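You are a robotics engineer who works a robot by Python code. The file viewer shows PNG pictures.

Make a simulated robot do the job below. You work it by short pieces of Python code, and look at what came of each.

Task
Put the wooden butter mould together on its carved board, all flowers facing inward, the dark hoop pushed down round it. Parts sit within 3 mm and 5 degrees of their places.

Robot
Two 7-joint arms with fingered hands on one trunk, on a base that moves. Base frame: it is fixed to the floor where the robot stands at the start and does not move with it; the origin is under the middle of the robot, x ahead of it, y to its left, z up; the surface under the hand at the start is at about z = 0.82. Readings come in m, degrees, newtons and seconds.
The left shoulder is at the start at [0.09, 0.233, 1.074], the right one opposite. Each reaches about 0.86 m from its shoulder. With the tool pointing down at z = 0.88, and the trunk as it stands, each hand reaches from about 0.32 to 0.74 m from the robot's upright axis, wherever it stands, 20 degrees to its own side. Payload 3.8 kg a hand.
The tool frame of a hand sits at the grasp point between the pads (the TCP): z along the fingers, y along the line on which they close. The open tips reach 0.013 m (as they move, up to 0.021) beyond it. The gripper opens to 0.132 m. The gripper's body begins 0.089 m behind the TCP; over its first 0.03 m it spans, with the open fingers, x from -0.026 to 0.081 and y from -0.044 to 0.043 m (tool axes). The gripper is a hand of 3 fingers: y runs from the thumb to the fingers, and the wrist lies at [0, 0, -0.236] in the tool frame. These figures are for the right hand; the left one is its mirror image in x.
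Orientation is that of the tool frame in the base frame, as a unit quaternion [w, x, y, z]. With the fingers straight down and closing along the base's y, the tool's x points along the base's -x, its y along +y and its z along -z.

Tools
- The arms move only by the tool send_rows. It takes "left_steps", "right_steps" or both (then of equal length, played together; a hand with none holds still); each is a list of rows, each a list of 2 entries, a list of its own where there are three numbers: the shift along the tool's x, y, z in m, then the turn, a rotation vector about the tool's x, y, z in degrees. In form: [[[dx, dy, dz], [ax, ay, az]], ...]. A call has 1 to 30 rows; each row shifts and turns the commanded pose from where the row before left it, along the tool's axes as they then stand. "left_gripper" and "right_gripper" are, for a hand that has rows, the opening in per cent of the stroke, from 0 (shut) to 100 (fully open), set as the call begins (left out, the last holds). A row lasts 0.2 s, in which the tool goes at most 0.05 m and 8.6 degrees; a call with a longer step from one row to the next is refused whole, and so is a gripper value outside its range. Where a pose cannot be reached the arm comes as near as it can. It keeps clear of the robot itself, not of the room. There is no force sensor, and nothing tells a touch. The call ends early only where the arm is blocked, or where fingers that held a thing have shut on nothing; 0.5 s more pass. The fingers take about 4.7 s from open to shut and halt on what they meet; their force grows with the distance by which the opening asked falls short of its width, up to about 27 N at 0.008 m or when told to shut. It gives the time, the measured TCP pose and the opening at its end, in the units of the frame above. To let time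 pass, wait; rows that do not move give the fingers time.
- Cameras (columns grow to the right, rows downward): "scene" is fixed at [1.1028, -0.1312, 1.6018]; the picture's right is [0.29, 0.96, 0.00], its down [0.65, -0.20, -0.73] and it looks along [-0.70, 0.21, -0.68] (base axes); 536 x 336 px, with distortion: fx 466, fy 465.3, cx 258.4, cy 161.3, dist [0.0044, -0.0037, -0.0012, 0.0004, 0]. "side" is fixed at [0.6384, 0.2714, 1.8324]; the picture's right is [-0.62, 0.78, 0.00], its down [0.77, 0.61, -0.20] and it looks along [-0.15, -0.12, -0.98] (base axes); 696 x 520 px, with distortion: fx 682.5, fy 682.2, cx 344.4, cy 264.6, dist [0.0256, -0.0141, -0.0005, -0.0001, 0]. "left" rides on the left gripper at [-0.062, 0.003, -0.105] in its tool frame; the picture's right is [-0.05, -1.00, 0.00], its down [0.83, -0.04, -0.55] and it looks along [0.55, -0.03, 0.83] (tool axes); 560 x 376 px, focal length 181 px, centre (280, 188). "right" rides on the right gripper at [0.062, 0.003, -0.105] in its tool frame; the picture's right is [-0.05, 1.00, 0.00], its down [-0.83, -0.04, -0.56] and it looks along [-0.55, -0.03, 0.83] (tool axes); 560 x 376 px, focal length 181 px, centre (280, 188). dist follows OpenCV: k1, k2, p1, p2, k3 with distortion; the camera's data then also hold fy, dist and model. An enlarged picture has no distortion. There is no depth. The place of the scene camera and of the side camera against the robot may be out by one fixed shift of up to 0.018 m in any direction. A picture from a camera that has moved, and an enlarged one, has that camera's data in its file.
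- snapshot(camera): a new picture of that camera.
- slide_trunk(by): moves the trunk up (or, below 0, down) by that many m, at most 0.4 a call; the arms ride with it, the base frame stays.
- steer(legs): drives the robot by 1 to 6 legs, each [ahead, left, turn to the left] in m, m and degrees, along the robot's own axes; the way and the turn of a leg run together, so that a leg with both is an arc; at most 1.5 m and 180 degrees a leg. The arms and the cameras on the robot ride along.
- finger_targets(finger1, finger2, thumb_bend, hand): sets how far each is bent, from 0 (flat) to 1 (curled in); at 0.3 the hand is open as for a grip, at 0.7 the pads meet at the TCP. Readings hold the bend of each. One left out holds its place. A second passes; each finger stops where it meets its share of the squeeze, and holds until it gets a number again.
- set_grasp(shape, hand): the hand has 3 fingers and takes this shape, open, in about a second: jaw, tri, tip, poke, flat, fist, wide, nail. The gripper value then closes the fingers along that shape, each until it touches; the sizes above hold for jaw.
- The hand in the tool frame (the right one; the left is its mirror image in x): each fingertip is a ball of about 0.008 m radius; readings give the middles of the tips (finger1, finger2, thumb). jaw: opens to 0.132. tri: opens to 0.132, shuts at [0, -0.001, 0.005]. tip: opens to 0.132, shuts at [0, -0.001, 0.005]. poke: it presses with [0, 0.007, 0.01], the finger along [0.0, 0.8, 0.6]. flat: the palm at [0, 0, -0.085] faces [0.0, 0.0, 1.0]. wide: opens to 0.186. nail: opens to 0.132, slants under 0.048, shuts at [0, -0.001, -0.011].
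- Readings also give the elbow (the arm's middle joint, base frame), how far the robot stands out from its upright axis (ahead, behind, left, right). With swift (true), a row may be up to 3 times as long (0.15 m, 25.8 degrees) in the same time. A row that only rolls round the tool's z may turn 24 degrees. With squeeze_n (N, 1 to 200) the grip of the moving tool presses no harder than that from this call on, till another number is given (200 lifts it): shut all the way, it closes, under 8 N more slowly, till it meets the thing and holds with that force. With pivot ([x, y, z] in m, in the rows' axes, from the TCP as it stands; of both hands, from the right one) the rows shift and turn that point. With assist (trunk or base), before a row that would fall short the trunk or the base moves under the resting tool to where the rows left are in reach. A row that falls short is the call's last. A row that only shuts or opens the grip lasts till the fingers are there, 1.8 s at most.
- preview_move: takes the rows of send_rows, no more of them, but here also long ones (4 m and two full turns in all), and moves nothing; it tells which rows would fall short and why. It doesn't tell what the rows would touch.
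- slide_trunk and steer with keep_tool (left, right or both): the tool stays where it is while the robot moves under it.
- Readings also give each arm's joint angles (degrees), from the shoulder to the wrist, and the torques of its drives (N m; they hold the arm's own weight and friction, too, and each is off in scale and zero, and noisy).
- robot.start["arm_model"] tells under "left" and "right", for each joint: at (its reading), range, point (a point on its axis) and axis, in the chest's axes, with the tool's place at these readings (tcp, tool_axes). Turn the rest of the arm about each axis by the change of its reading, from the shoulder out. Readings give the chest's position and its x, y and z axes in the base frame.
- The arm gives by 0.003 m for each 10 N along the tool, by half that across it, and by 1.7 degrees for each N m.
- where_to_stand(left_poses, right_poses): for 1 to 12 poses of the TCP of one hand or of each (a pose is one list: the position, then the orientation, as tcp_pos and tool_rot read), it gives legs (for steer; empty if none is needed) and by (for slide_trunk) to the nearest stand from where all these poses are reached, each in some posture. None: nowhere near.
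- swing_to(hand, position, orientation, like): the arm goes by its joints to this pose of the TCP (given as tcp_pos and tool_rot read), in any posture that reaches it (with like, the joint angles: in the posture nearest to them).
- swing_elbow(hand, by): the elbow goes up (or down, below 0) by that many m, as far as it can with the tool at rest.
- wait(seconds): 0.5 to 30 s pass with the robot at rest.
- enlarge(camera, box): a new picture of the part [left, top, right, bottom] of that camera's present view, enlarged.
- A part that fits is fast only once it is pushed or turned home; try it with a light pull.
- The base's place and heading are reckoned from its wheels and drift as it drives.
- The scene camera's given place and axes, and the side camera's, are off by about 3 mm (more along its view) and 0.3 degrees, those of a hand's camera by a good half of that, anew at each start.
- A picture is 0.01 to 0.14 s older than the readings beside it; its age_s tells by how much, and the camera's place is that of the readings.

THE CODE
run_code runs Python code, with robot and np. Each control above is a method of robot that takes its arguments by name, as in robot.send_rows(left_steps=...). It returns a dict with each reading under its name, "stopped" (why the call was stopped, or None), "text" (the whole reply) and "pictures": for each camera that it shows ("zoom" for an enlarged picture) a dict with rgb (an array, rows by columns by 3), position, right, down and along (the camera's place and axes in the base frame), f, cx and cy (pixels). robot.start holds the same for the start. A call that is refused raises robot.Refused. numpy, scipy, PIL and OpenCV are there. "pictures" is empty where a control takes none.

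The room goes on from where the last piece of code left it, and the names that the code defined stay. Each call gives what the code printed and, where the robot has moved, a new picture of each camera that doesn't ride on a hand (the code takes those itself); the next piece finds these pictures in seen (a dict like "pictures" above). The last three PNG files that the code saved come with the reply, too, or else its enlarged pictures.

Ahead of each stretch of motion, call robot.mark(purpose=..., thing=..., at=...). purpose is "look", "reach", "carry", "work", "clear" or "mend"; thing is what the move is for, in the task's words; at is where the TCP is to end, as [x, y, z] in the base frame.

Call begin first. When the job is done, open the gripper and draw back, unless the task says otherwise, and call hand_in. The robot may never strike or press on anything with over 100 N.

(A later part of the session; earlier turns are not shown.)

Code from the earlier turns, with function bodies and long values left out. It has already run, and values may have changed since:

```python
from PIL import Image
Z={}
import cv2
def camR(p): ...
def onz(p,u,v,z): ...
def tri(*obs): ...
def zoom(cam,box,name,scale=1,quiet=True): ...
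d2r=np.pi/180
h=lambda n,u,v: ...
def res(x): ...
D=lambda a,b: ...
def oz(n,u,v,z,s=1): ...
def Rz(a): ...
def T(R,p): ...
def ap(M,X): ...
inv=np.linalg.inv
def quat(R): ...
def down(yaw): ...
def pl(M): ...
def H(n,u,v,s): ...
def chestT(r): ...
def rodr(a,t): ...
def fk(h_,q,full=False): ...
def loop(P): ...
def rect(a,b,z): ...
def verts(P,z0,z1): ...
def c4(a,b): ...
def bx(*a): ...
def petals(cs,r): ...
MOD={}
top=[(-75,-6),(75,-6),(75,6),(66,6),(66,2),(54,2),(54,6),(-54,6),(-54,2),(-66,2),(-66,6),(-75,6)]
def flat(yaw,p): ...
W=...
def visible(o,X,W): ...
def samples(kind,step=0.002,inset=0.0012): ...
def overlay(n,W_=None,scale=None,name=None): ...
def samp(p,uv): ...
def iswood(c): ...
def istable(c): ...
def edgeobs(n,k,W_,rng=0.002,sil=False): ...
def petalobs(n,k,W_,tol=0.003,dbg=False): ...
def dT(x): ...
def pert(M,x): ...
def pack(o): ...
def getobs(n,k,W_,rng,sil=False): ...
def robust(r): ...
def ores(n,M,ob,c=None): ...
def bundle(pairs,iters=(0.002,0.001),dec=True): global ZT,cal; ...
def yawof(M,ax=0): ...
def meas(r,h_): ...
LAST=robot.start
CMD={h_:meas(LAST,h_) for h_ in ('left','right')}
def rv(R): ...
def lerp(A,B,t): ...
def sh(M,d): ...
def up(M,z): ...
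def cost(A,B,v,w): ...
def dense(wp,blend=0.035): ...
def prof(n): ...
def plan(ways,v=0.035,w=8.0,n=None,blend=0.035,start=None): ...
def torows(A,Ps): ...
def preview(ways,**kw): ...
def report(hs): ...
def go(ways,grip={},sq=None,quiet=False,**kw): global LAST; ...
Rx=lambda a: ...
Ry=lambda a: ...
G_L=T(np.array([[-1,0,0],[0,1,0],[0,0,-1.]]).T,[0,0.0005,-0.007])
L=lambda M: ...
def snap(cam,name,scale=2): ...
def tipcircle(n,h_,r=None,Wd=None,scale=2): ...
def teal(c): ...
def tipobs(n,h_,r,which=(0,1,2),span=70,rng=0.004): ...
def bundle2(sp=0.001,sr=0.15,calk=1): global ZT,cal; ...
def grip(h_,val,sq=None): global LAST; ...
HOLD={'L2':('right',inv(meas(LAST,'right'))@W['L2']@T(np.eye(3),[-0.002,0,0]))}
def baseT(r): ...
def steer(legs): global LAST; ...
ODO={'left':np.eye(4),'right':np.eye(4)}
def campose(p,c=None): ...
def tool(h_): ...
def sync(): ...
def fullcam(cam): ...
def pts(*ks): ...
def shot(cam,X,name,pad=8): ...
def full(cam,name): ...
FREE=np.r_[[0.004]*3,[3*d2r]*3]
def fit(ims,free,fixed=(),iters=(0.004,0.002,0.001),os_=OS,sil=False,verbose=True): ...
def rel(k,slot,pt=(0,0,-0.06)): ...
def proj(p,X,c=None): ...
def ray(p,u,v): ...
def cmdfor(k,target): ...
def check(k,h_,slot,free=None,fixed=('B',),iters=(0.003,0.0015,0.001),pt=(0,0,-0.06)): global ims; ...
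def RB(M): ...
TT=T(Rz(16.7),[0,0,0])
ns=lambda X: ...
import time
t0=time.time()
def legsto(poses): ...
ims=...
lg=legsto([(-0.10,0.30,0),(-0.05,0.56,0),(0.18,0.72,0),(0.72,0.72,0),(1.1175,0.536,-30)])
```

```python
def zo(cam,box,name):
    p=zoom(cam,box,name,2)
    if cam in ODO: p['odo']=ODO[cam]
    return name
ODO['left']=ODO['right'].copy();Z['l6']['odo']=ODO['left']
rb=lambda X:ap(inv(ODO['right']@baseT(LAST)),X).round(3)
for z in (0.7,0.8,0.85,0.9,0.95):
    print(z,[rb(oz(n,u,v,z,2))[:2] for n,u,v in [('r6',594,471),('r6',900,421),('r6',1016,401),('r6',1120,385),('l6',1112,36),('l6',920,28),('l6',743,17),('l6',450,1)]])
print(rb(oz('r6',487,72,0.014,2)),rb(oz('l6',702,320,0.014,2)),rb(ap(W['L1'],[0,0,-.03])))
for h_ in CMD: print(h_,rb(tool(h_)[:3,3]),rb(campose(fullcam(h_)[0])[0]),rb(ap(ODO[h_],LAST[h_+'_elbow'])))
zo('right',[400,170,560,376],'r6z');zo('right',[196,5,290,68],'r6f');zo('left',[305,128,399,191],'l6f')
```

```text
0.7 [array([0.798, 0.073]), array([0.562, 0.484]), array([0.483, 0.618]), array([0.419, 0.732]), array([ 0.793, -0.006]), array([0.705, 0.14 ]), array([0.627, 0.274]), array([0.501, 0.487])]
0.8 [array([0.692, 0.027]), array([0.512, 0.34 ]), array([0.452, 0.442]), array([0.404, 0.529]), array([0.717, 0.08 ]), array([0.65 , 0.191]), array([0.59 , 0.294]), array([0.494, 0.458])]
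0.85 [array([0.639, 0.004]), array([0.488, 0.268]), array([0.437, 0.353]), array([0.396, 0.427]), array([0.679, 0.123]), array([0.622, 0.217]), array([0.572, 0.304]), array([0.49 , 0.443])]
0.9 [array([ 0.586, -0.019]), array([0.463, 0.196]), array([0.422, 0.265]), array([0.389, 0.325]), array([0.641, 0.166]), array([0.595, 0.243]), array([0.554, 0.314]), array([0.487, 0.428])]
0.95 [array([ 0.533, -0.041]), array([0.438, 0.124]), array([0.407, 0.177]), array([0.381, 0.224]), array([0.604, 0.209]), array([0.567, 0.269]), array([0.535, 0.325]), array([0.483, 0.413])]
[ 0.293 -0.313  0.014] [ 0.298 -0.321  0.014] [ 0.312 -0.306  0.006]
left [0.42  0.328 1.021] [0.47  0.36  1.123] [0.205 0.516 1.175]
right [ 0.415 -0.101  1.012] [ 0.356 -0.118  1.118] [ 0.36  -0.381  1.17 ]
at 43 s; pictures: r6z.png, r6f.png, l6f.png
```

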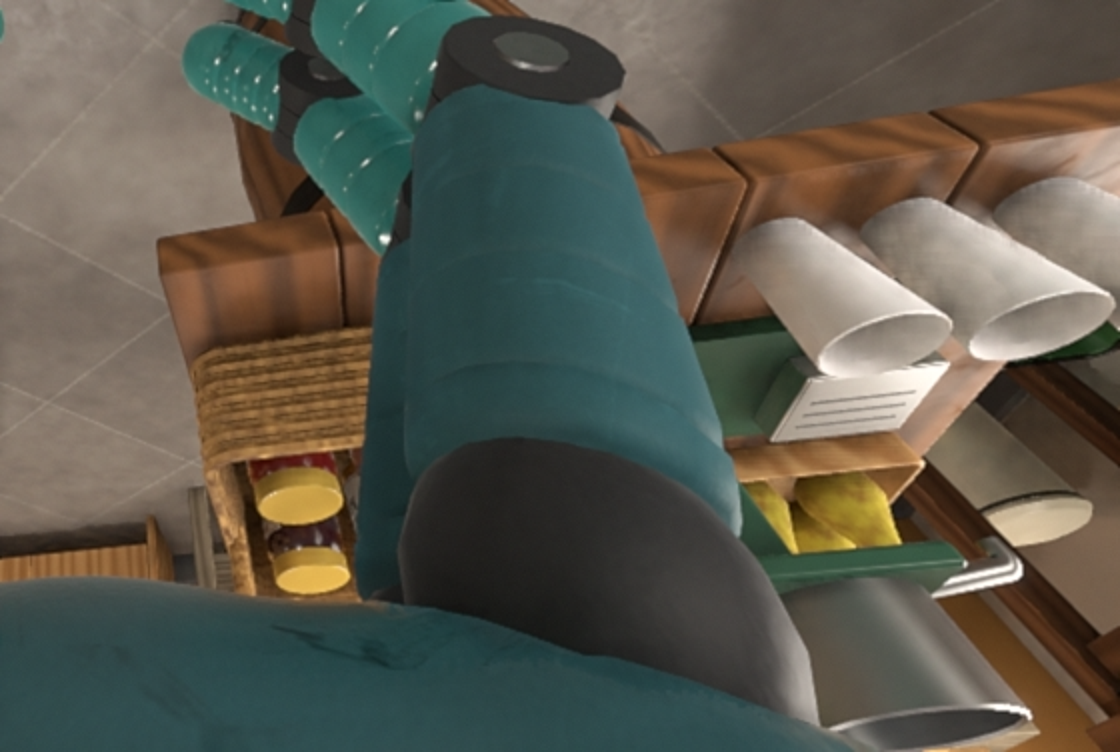

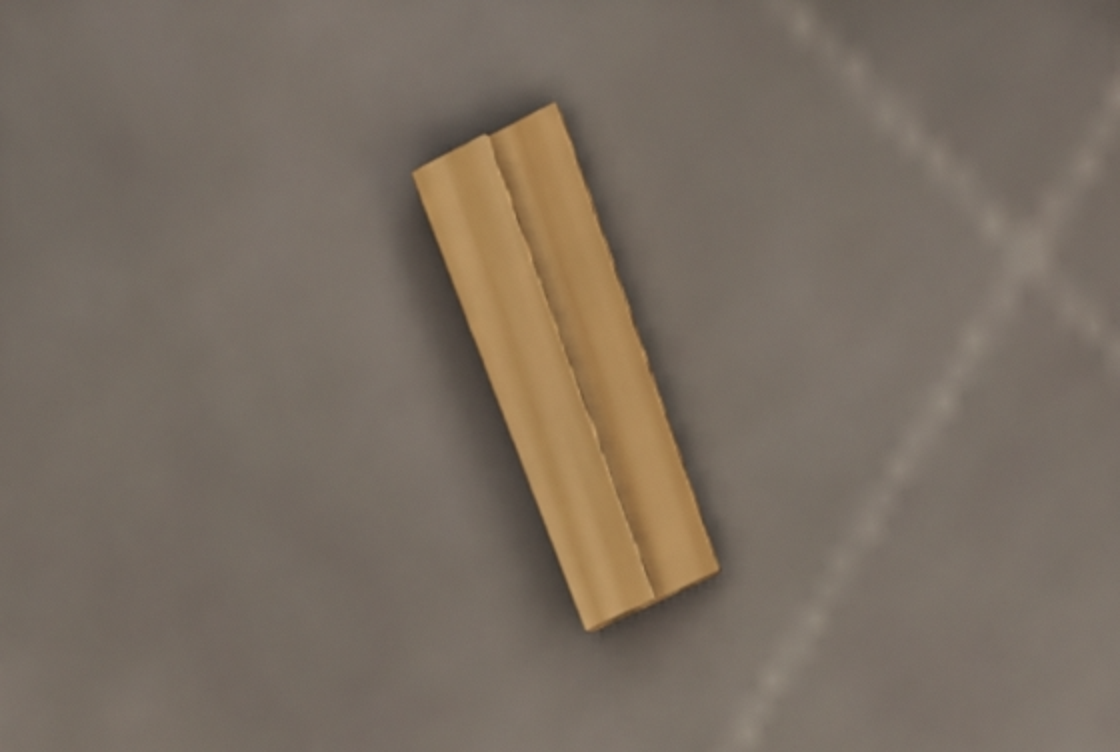

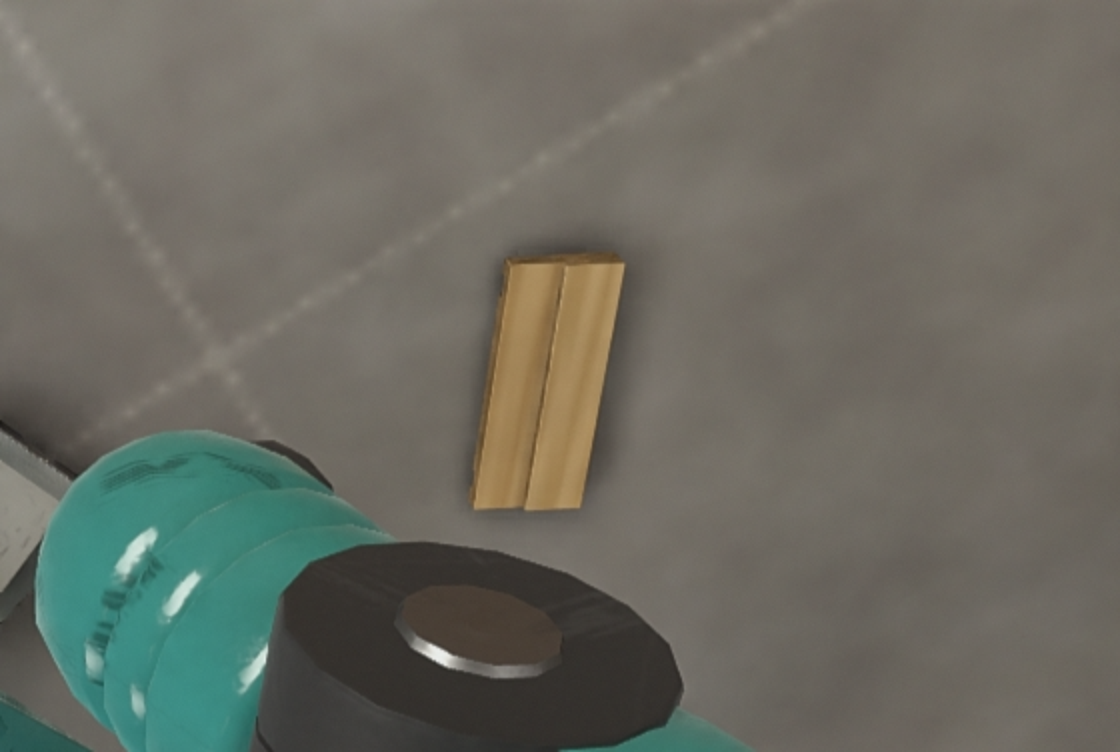

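```python
def istable(c):
    green=(c[...,1]>c[...,0]*1.04)&(c[...,1]<c[...,0]*1.6)&(c[...,1]>c[...,2]*1.06)
    grey=(c[...,0]>=c[...,1]*0.98)&(c[...,0]<c[...,2]*1.3)&(c[...,0]>65)
    return green|(grey&FLOOR)
FLOOR=True
a=[oz('r6f',*p,2) for p in [(555,101,.012),(719,570,.012),(586,630,.017),(412,173,.017)]]
u=a[1]-a[0]+a[2]-a[3];u[2]=0;u/=np.linalg.norm(u);cen=np.mean(a,0);zz=np.array([-u[1],u[0],0]);yy=np.array([0,0,-1.])
W['L1']=T(np.array([np.cross(yy,zz),yy,zz]).T,[*(cen+zz*.03)[:2],0.006]);print(W['L1'],np.linalg.norm(a[1]-a[0]),np.linalg.norm(a[1]-a[2]))
G_F=T(np.array([[-1,0,0],[0,0,1],[0,1,0.]]).T,[-0.035,-0.0075,-0.0295])
gf=inv(ODO['right'])@W['L1']@G_F;print(gf,inv(baseT(LAST))@gf)
for h_ in CMD: CMD[h_]=meas(LAST,h_)
lready=RB(T(Rx(-45)@down(90),[0.42,0.11,0.90]));print(inv(baseT(LAST))@lready)
ways={'left':[lready],'right':[up(gf,0.48)]}
preview(ways)
preview({'right':[up(gf,0.36)]})
preview({'right':[gf]})
```

```text
[[ 0.9196  0.     -0.393   1.0852]
 [ 0.393   0.      0.9196  0.4846]
 [ 0.     -1.      0.      0.006 ]
 [ 0.      0.      0.      1.    ]] 0.14985971248458044 0.05978605353013434
[[-0.9205 -0.3906 -0.0008  1.0676]
 [-0.3906  0.9205 -0.0021  0.4393]
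 [ 0.0016 -0.0016 -1.      0.0139]
 [ 0.      0.      0.      1.    ]] [[-0.807  -0.5905 -0.0003  0.2661]
 [-0.5905  0.807  -0.0023 -0.332 ]
 [ 0.0016 -0.0016 -1.      0.0139]
 [ 0.      0.      0.      1.    ]]
[[-1.      0.      0.      0.42  ]
 [ 0.      0.7071 -0.7071  0.11  ]
 [-0.     -0.7071 -0.7071  0.9   ]
 [ 0.      0.      0.      1.    ]]
12 rows: every row is in reach
left fingertips at the last pose, as now bent (base frame): [[1.335, 0.846, 0.877], [1.312, 0.852, 0.877], [1.315, 0.813, 0.915]]
right fingertips at the last pose, as now bent (base frame): [[1.047, 0.457, 0.487], [1.069, 0.467, 0.487], [1.078, 0.415, 0.489]]
14 rows: every row is in reach
right fingertips at the last pose, as now bent (base frame): [[1.047, 0.457, 0.368], [1.069, 0.466, 0.367], [1.078, 0.415, 0.37]]
20 rows: right hand would fall short: row 16, 17, 18, 19, 20 (row 16: the arm is stretched; short by 0.056 m and 0.0 degrees; the last pose is in reach with the trunk moved by -0.25 m; with assist the robot looks for a place from which the rows are in reach)
right fingertips at the last pose, as now bent (base frame): [[1.046, 0.457, 0.008], [1.068, 0.466, 0.008], [1.077, 0.415, 0.01]]
at 43 s; pictures: scene, side
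```

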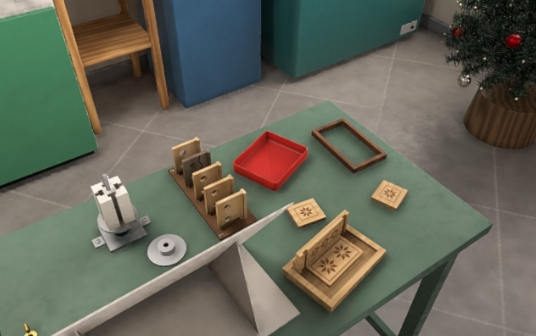

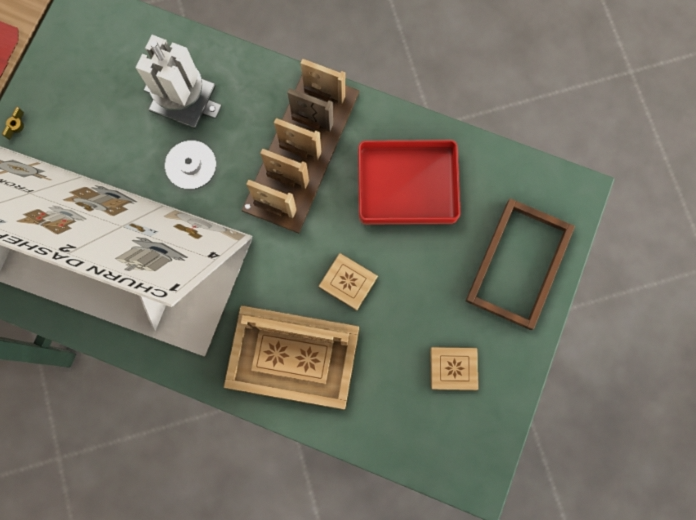

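```python
robot.mark(purpose='mend',thing='long side fallen to the floor',at=L(gf))
go({'left':[lready],'right':[up(gf,0.41)]},grip={'right':62},v=0.045)
print(rb(ap(ODO['left'],LAST['left_elbow'])),rb(ap(ODO['left'],LAST['right_elbow'])))
def trunk(by,**kw):
    global LAST
    LAST=robot.slide_trunk(by=by,**kw)
    for h_ in CMD: CMD[h_]=meas(LAST,h_)
    report(['left','right']);print(LAST['chest axes'],LAST['trunk travel left (down, up)'],LAST['stands out'])
if rb(ap(ODO['left'],LAST['left_elbow']))[:2]@[.866,.5]<0.5: trunk(-0.31)
print([rb(tool(h_)[:3,3]) for h_ in CMD],rb(ap(ODO['left'],LAST['left_elbow'])),rb(ap(ODO['left'],LAST['right_elbow'])))
overlay(full('right','r7'));full('left','l7')
```

```text
17 rows
t 46.5 stopped None chest [0.9279, 0.8145, 1.062]
left [1.3207 0.8348 0.8989] err mm [ 2.3783  0.3137 -1.1   ] deg [ 0.28 -0.07 -0.08] w 0.0369 
  tips [[-0.0114, 0.026, 0.0054], [0.0116, 0.026, 0.0048], [0.0006, -0.0278, 0.0046]] q [105.8, 91.5, -79.8, 126.5, -52.9, 42.5, -47.6] 
  tau [10.09, 4.89, 5.35, -0.21, 0.34, -0.45, 0.13] elbow [1.2428, 1.2656, 1.1279]
right [1.0688 0.4371 0.4229] err mm [ 1.2132 -2.2016 -0.9868] deg [ 0.3   0.22 -0.26] w 0.0806 
  tips [[0.0123, 0.0483, 0.0062], [-0.0121, 0.048, 0.006], [-0.0005, -0.0495, 0.0046]] q [54.8, 65.8, -93.8, 99.4, 36.0, -38.9, -48.6] 
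  tau [3.63, 6.69, 3.62, 1.46, -0.17, 0.07, -0.07] elbow [0.9805, 0.292, 0.9053]
[0.243 0.51  1.128] [ 0.212 -0.497  0.905]
t 51.3 stopped None chest [1.0026, 0.7954, 0.7492]
left [1.3205 0.8339 0.59  ] err mm [0. 0. 0.] deg [0. 0. 0.] w 0.0369 
  tips [[-0.0114, 0.026, 0.0054], [0.0116, 0.026, 0.0048], [0.0006, -0.0278, 0.0046]] q [77.2, 101.8, -25.8, 140.7, -60.2, 46.2, -33.7] 
  tau [6.74, 8.87, 4.37, -0.62, 0.28, -0.55, 0.13] elbow [1.2743, 1.2815, 0.7719]
right [1.0693 0.438  0.1139] err mm [0. 0. 0.] deg [0. 0. 0.] w 0.0806 
  tips [[0.0123, 0.0483, 0.0062], [-0.0121, 0.048, 0.006], [-0.0005, -0.0495, 0.0046]] q [46.9, 72.8, -70.8, 109.4, 23.3, -45.7, -48.5] 
  tau [0.47, 6.48, 3.05, 1.77, -0.11, 0.01, -0.08] elbow [0.9753, 0.2672, 0.5809]
[[0.6647, -0.1596, -0.7299], [0.2335, 0.9724, 0.0], [0.7097, -0.1704, 0.6836]] [-0.053, 0.428] [0.508, 0.3, 0.605, 0.59]
[array([0.418, 0.108, 0.59 ]), array([ 0.265, -0.335,  0.114])] [0.27  0.533 0.772] [ 0.212 -0.523  0.581]
at 51 s; pictures: scene, side, r7.png, o_r7.png, l7.png
```

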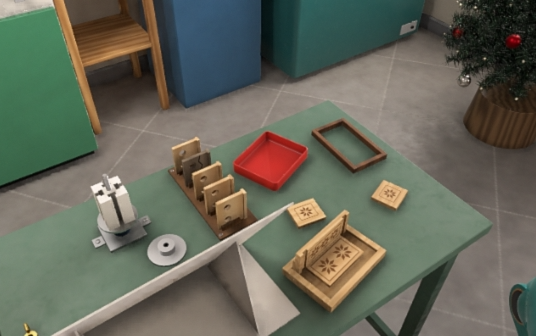

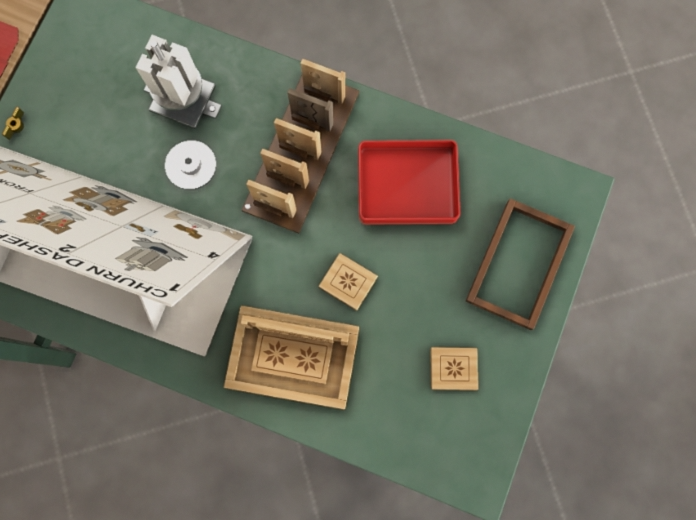

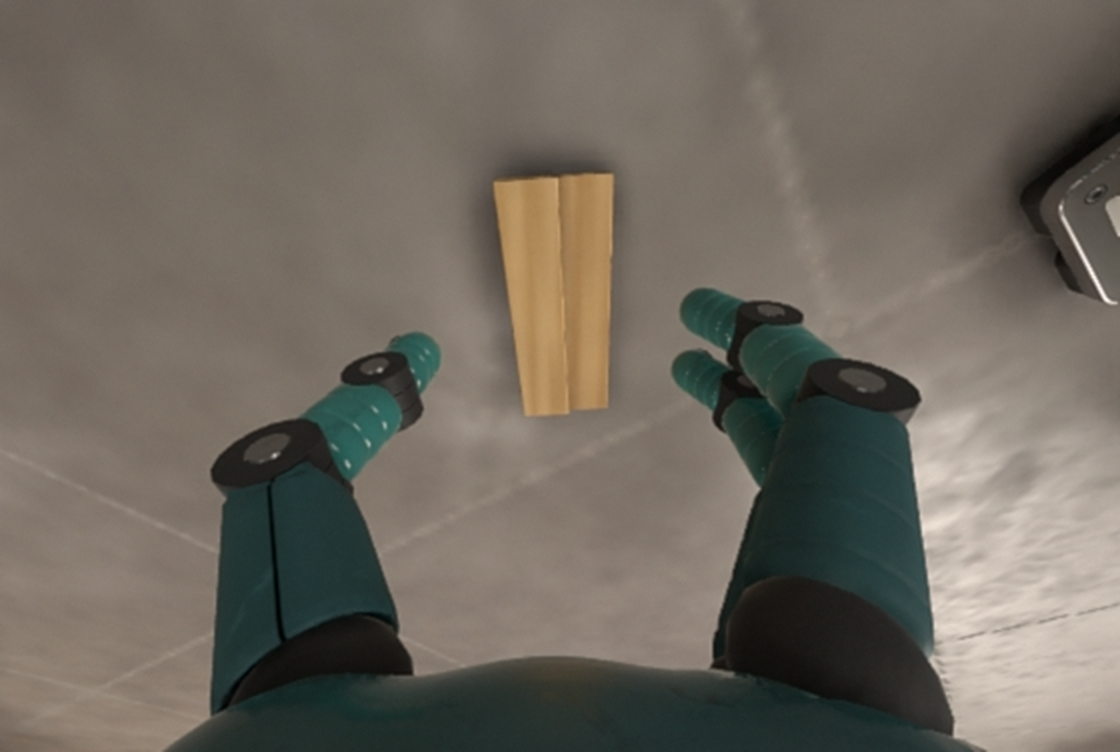

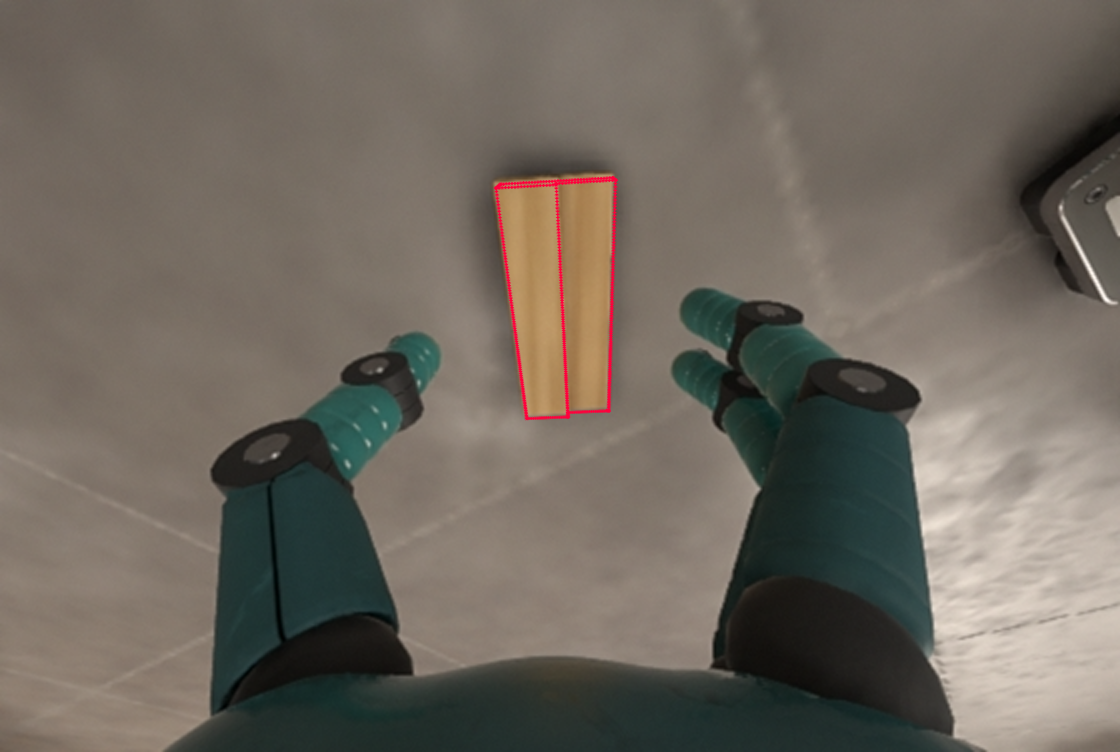

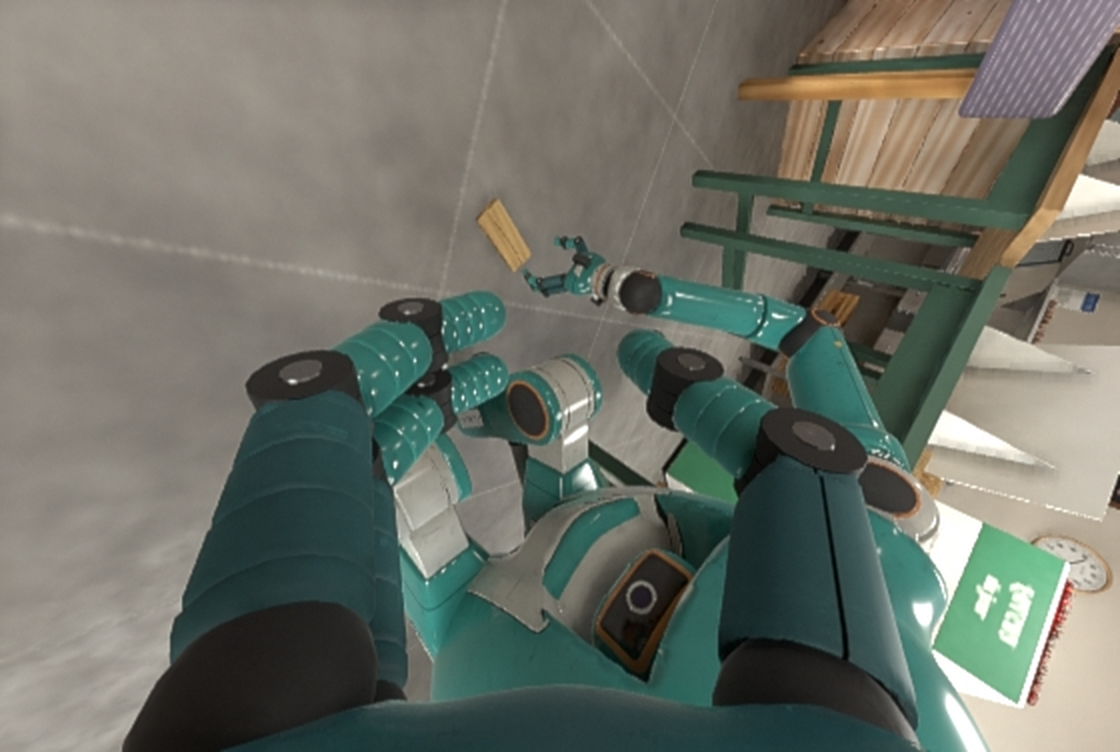

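```python
def iswood(c): return (c[...,0]>c[...,1]*1.08)&(c[...,0]>c[...,2]*(1.5 if FLOOR else 1.3))&(c[...,0]>40)
def istable(c):
    green=(c[...,1]>c[...,0]*1.04)&(c[...,1]<c[...,0]*1.6)&(c[...,1]>c[...,2]*1.06)
    grey=(c[...,0]>=c[...,1]*0.98)&(c[...,0]<c[...,2]*1.45)
    return green|(grey&FLOOR)
ims=[shot('right',pts('L1'),'a')]
fit(ims,{'L1':np.r_[.005,.005,.004,.3*d2r,.3*d2r,2*d2r]},os_=None,iters=(0.005,0.002,0.001))
def cmdto(h_,Mw):
    M=inv(ODO[h_])@Mw;m=meas(LAST,h_)
    return T(M[:3,:3]@m[:3,:3].T@CMD[h_][:3,:3],CMD[h_][:3,3]+M[:3,3]-m[:3,3])
G_F[1,3]=-0.0088
c=cmdto('right',W['L1']@G_F);print(c[:3,3])
preview({'right':[c]})
go({'right':[up(c,0.006)]},v=0.025)
ims=[shot('right',pts('L1'),'a')]
fit(ims,{'L1':np.r_[.005,.005,.004,.3*d2r,.3*d2r,2*d2r]},os_=None,iters=(0.003,0.002,0.001))
print(ap(inv(W['L1'])@tool('right'),LAST['right_fingertips'])*1e3)
overlay('a')
```

```text
a L1 261 3.0
L1 d [-1.67 -1.82 -0.5   0.01 -0.04  0.06] sd [0.42 0.24 0.84 0.3  0.29 0.25]
[1.0659 0.4375 0.0147]
2 rows: every row is in reach
right fingertips at the last pose, as now bent (base frame): [[1.035, 0.477, 0.008], [1.057, 0.487, 0.008], [1.084, 0.392, 0.01]]
6 rows
t 52.9 stopped None chest [1.0026, 0.7954, 0.7492]
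right [1.067  0.4366 0.0206] err mm [ 1.0555 -0.868  -0.0664] deg [0.22 0.02 0.01] w 0.0806 
  tips [[0.0123, 0.0483, 0.0062], [-0.0121, 0.048, 0.006], [-0.0005, -0.0495, 0.0046]] q [48.3, 59.1, -73.4, 85.9, 23.5, -35.8, -53.4] 
  tau [0.38, 5.31, 2.84, 1.59, -0.27, 0.04, -0.02] elbow [0.9779, 0.3137, 0.5121]
a L1 261 2.5
L1 d [-1.15 -0.75  1.68  0.03 -0.14 -0.07] sd [0.34 0.2  0.52 0.29 0.26 0.23]
[[-45.3306  -7.1377  17.7676]
 [-20.9299  -7.3045  17.5036]
 [-32.3811  -8.3186 -80.0187]]
at 53 s; pictures: scene, side, o_a.png
```

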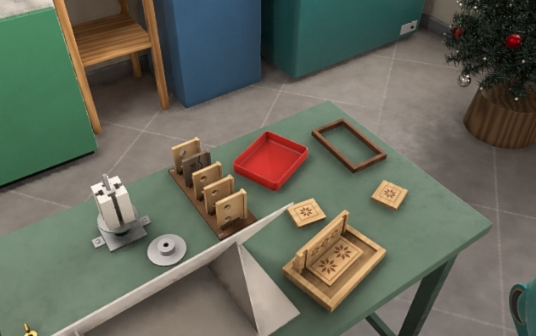

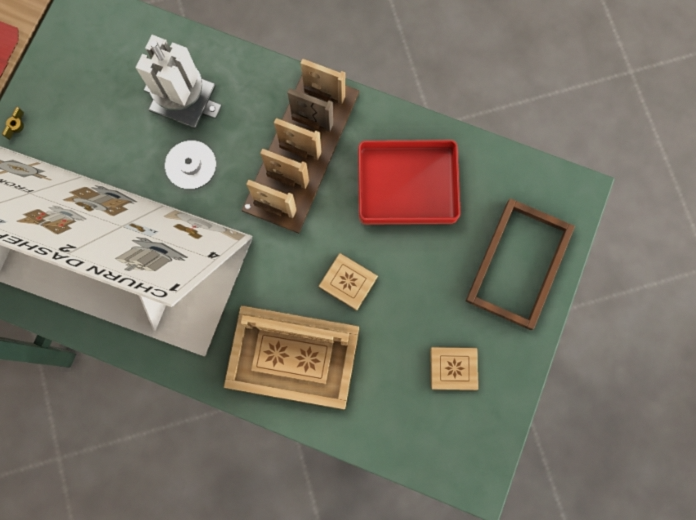

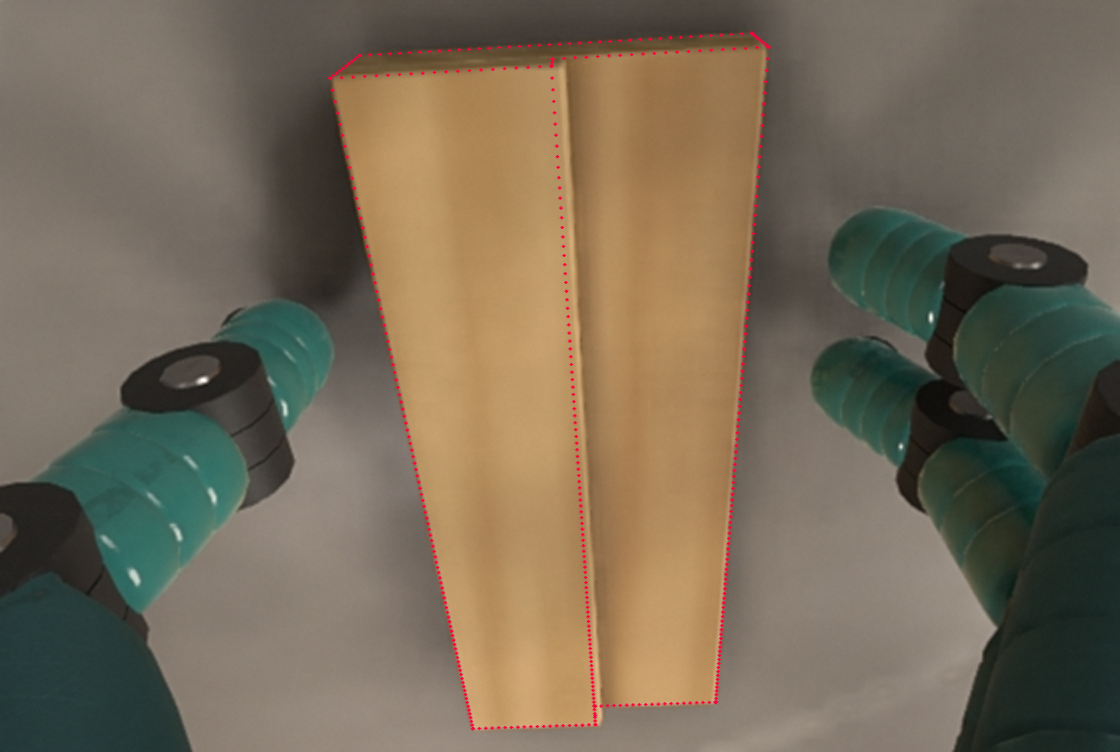

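```python
MOD['long']['edges']=loop([(x,y,0) for x,y in top])+loop([(x,-11 if y==-6 else y,-60) for x,y in top])+verts([p for p in top if p[1]==6],-60,0)+verts([(-75,-6),(75,-6)],-28,0)+verts([(-75,-11),(75,-11)],-60,-28)+loop([(-75,-6,-28),(-75,-11,-28),(75,-11,-28),(75,-6,-28)])[:3]
MOD['long']['boxes'][1]=bx(-75,75,-11,-6,-60,-28)
c=cmdto('right',W['L1']@G_F);c[2,3]=CMD['right'][2,3]-0.0058
go({'right':[c]},grip={'right':55},v=0.004)
grip('right',0,15)
HOLD['L1']=('right',inv(tool('right'))@W['L1'])
go({'right':[up(CMD['right'],0.09)]},v=0.02);sync()
ims=[shot('right',pts('L1'),'a')]
fit(ims,{'L1':FREE},os_=None,iters=(0.004,0.002,0.001))
print(ap(inv(W['L1'])@tool('right'),LAST['right_fingertips'])*1e3,HOLD)
overlay('a')
```

```text
2 rows
t 53.7 stopped None chest [1.0025, 0.7955, 0.7493]
right [1.0632 0.4374 0.0159] err mm [-0.4617 -0.2181  1.0336] deg [-0.13  0.54 -0.01] w 0.0674 
  tips [[0.0116, 0.042, 0.0055], [-0.0117, 0.0435, 0.005], [0.0001, -0.0417, 0.0037]] q [48.0, 58.1, -73.4, 84.4, 22.9, -35.6, -53.2] 
  tau [-0.28, 5.94, 2.36, 1.08, -0.11, -0.01, -0.03] elbow [0.9789, 0.3152, 0.5113]
t 56.2 stopped None chest [1.0026, 0.7954, 0.7492]
right [1.0625 0.4367 0.0147] err mm [-1.1617 -0.9181 -0.1664] deg [-0.24  0.51  0.1 ] w 0.055 
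  tips [[0.0119, 0.0355, 0.0045], [-0.0118, 0.0335, 0.0054], [-0.0001, -0.0368, 0.0036]] q [48.0, 58.1, -73.4, 84.3, 23.0, -35.6, -53.3] 
  tau [0.51, 6.68, 2.91, 1.5, -0.2, 0.02, 0.0] elbow [0.9789, 0.3152, 0.5113]
7 rows
t 58.0 stopped None chest [1.0026, 0.7954, 0.7492]
right [1.0617 0.4378 0.105 ] err mm [-1.9617  0.1819  0.1336] deg [-0.22  0.4  -0.01] w 0.0543 
  tips [[0.0116, 0.0336, 0.0052], [-0.0118, 0.0335, 0.0054], [-0.0001, -0.0368, 0.0036]] q [45.5, 71.4, -70.2, 107.8, 22.2, -45.7, -48.7] 
  tau [0.99, 6.7, 2.91, 2.67, -0.02, 0.13, -0.1] elbow [0.9698, 0.2718, 0.5705]
a L1 318 1.5
L1 d [ 0.98 -0.62 -1.68 -0.78  2.17 -0.04] sd [0.35 0.22 0.9  1.24 0.67 0.25]
[[-49.5367  -1.7098   5.8168]
 [-26.1405  -2.188    5.7655]
 [-37.7506  -4.1039 -64.5463]] {'L1': ('right', array([[-0.9996,  0.029 , -0.0021, -0.0379],
       [-0.002 ,  0.0065,  1.    ,  0.0277],
       [ 0.029 ,  0.9996, -0.0064,  0.0084],
       [ 0.    ,  0.    ,  0.    ,  1.    ]]))}
at 58 s; pictures: scene, side, o_a.png
```

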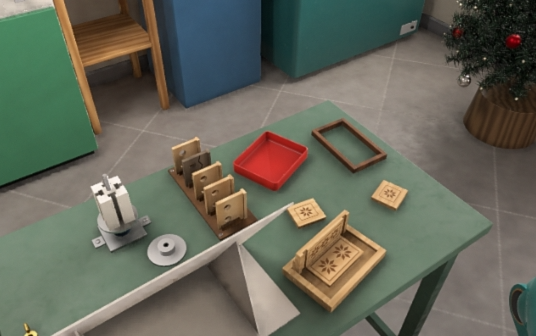

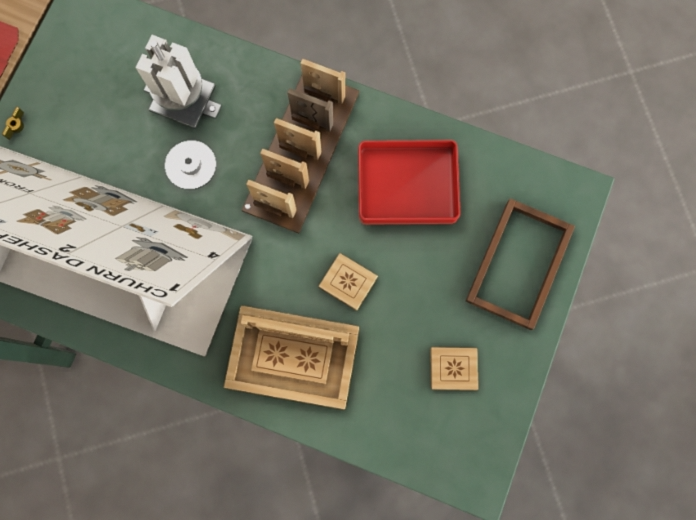

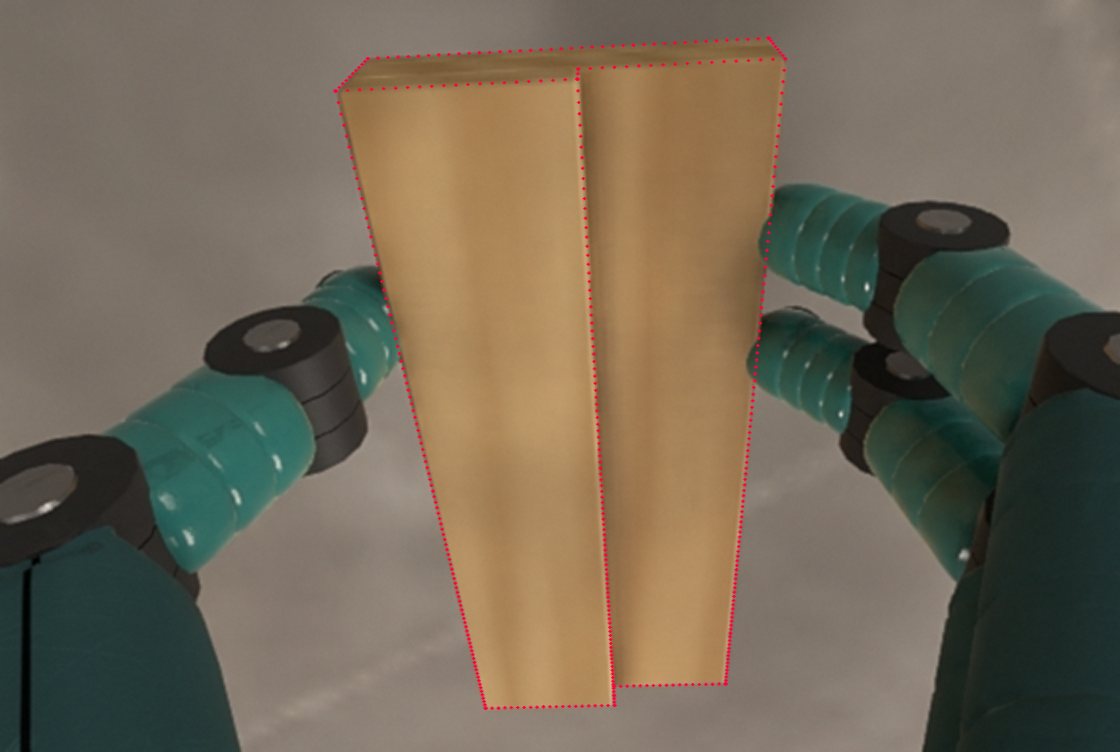

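```python
def relook(k,h_,iters=(0.004,0.002,0.001)):
    global ims
    sync();ims=[shot(h_,pts(k),'a')]
    fit(ims,{k:FREE},os_=None,iters=iters);print(ap(inv(W[k])@tool(h_),LAST[h_+'_fingertips'])*1e3,rv(HOLD[k][1][:3,:3]@G_F[:3,:3]))
trunk(0.34)
relook('L1','right')
lh=RB(T(Rx(-45)@down(90),[0.46,0.04,0.99]))
G_H=G_L.copy();G_H[:3,3]=[0.009,0.0,-0.008]
rh=lh@inv(G_H)@inv(HOLD['L1'][1])
back=lambda M,d:M@T(np.eye(3),[0,0,-d])
ways={'left':[back(lh,0.05)],'right':[rh]}
preview(ways)
overlay('a')
```

```text
t 62.8 stopped None chest [0.9209, 0.8147, 1.093]
left [1.321  0.8343 0.9282] err mm [0. 0. 0.] deg [0. 0. 0.] w 0.0369 
  tips [[-0.0114, 0.026, 0.0054], [0.0116, 0.026, 0.0048], [0.0006, -0.0278, 0.0046]] q [62.2, 74.1, -26.8, 123.0, -70.7, 65.0, -34.0] 
  tau [10.29, 9.4, 5.58, 0.89, 0.4, -0.53, 0.16] elbow [1.2394, 1.2651, 1.0268]
right [1.0625 0.437  0.4441] err mm [0. 0. 0.] deg [0. 0. 0.] w 0.0543 
  tips [[0.0116, 0.0336, 0.0052], [-0.0118, 0.0335, 0.0054], [-0.0001, -0.0368, 0.0036]] q [37.9, 62.5, -74.2, 96.6, 37.4, -45.1, -62.7] 
  tau [3.3, 6.36, 4.55, 1.76, -0.21, 0.16, 0.0] elbow [0.9259, 0.3032, 0.9079]
[[0.883, -0.2121, -0.4187], [0.2335, 0.9723, 0.0001], [0.4071, -0.0978, 0.9081]] [-0.393, 0.088] [0.508, 0.28, 0.584, 0.566]
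a L1 315 1.0
L1 d [ 0.56  0.39 -1.34  0.04 -0.08 -0.2 ] sd [0.34 0.22 0.89 1.23 0.67 0.24]
[[-50.2632  -3.109    5.5024]
 [-26.8663  -3.5509   5.5344]
 [-38.2234  -5.4939 -64.818 ]] [-0.374   1.5711  0.3211]
14 rows: every row is in reach
left fingertips at the last pose, as now bent (base frame): [[1.368, 0.804, 1.004], [1.345, 0.809, 1.004], [1.348, 0.771, 1.042]]
right fingertips at the last pose, as now bent (base frame): [[1.29, 0.78, 1.002], [1.313, 0.774, 1.003], [1.29, 0.727, 0.953]]
at 63 s; pictures: scene, side, o_a.png
```

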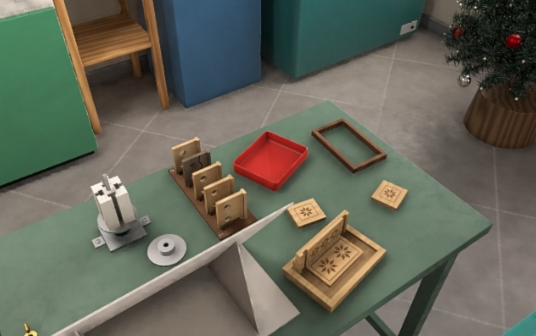

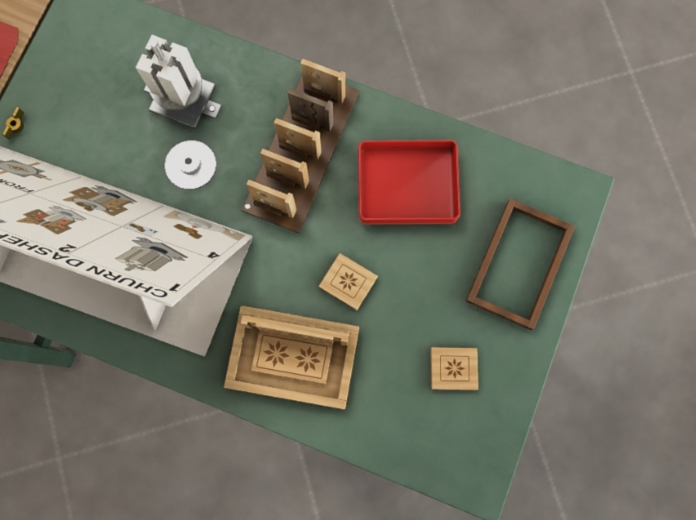

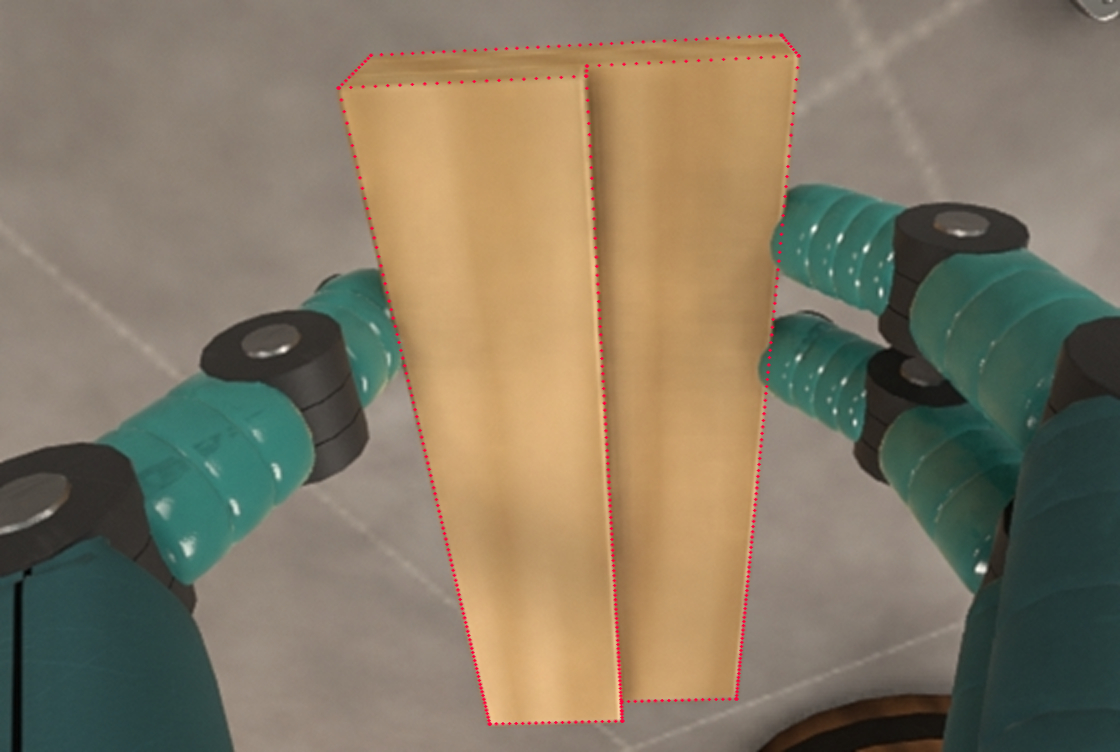

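```python
robot.mark(purpose='mend',thing='fallen long side, handed to the left hand',at=L(rh))
go(ways,v=0.04);sync()
ODO['left']=ODO['right'].copy()
ims=[shot('right',pts('L1'),'a')];fit(ims,{'L1':FREE},os_=None)
def lookrecv(k,giver,recv,iters=(0.006,0.004,0.002,0.001)):
    # the piece as the receiving hand's camera sees it, starting from the giver's view
    n=shot(recv,pts(k),'b',14)
    fit([n],{},[k],os_=np.r_[[0.004]*3,[0.6*d2r]*3],iters=iters)
    print(ap(inv(W[k])@tool(recv),LAST[recv+'_fingertips'])*1e3)
lookrecv('L1','right','left')
overlay('b')
def tips(n,hs=('left','right'),scale=None):
    p=Z[n];scale=scale or (1.6 if p['cam']=='side' else 2);overlay(n,scale=scale);im=np.array(Image.open('o_'+n+'.png'));o,R=campose(p)
    for h_ in hs:
      for t in ap(tool(h_),LAST[h_+'_fingertips']):
        d=t-o;d/=np.linalg.norm(d);a=np.cross(d,[0.3,0.5,1]);a/=np.linalg.norm(a);b=np.cross(d,a)
        X=np.array([t+0.008*(np.cos(k)*a+np.sin(k)*b) for k in np.linspace(0,6.28,40)])
        for u,v in (proj(p,X)+.5)*scale-.5:
            if abs(u)<5000 and abs(v)<5000: cv2.circle(im,(int(u*16),int(v*16)),16,(255,255,0),-1,cv2.LINE_AA,4)
    Image.fromarray(im).save('o_'+n+'.png')
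tp=lambda h_:ap(tool(h_),LAST[h_+'_fingertips'])
tips(shot('right',np.r_[pts('L1'),tp('left')],'c',20))
```

```text
19 rows
t 67.6 stopped None chest [0.9208, 0.8148, 1.0934]
left [1.3523 0.7941 1.0262] err mm [-1.4978  1.7887  0.8447] deg [ 0.26 -0.17  0.06] w 0.0369 
  tips [[-0.0114, 0.026, 0.0054], [0.0116, 0.026, 0.0048], [0.0006, -0.0278, 0.0046]] q [82.6, 67.2, -29.2, 112.4, -67.5, 76.0, -25.9] 
  tau [11.86, 7.44, 5.59, 0.26, 0.35, -0.69, 0.07] elbow [1.2929, 1.2022, 1.0619]
right [1.2951 0.7505 0.981 ] err mm [ 0.4754  1.4879 -1.1157] deg [ 0.23 -0.02 -0.16] w 0.0543 
  tips [[0.0116, 0.0336, 0.0052], [-0.0118, 0.0335, 0.0054], [-0.0002, -0.0384, 0.0042]] q [86.4, 55.7, -40.3, 123.3, 94.0, -67.2, -6.7] 
  tau [9.19, 3.44, 8.31, -0.13, -0.18, 0.71, -0.03] elbow [1.1275, 0.3415, 1.0358]
a L1 300 0.8
L1 d [-2.36 -1.51  0.09 -0.54  0.09 -0.24] sd [0.49 0.73 0.93 1.51 0.75 0.51]
b L1 220 2.1
left d [-0.6  -1.82 -0.95 -0.03 -0.15 -0.04] sd [0.69 1.09 1.13 0.45 0.43 0.42]
[[ 19.8912  25.3607  37.6843]
 [ -3.1129  25.3061  38.0923]
 [  8.0024 -28.4697  37.7975]]
at 68 s; pictures: scene, side, o_b.png, o_c.png
```

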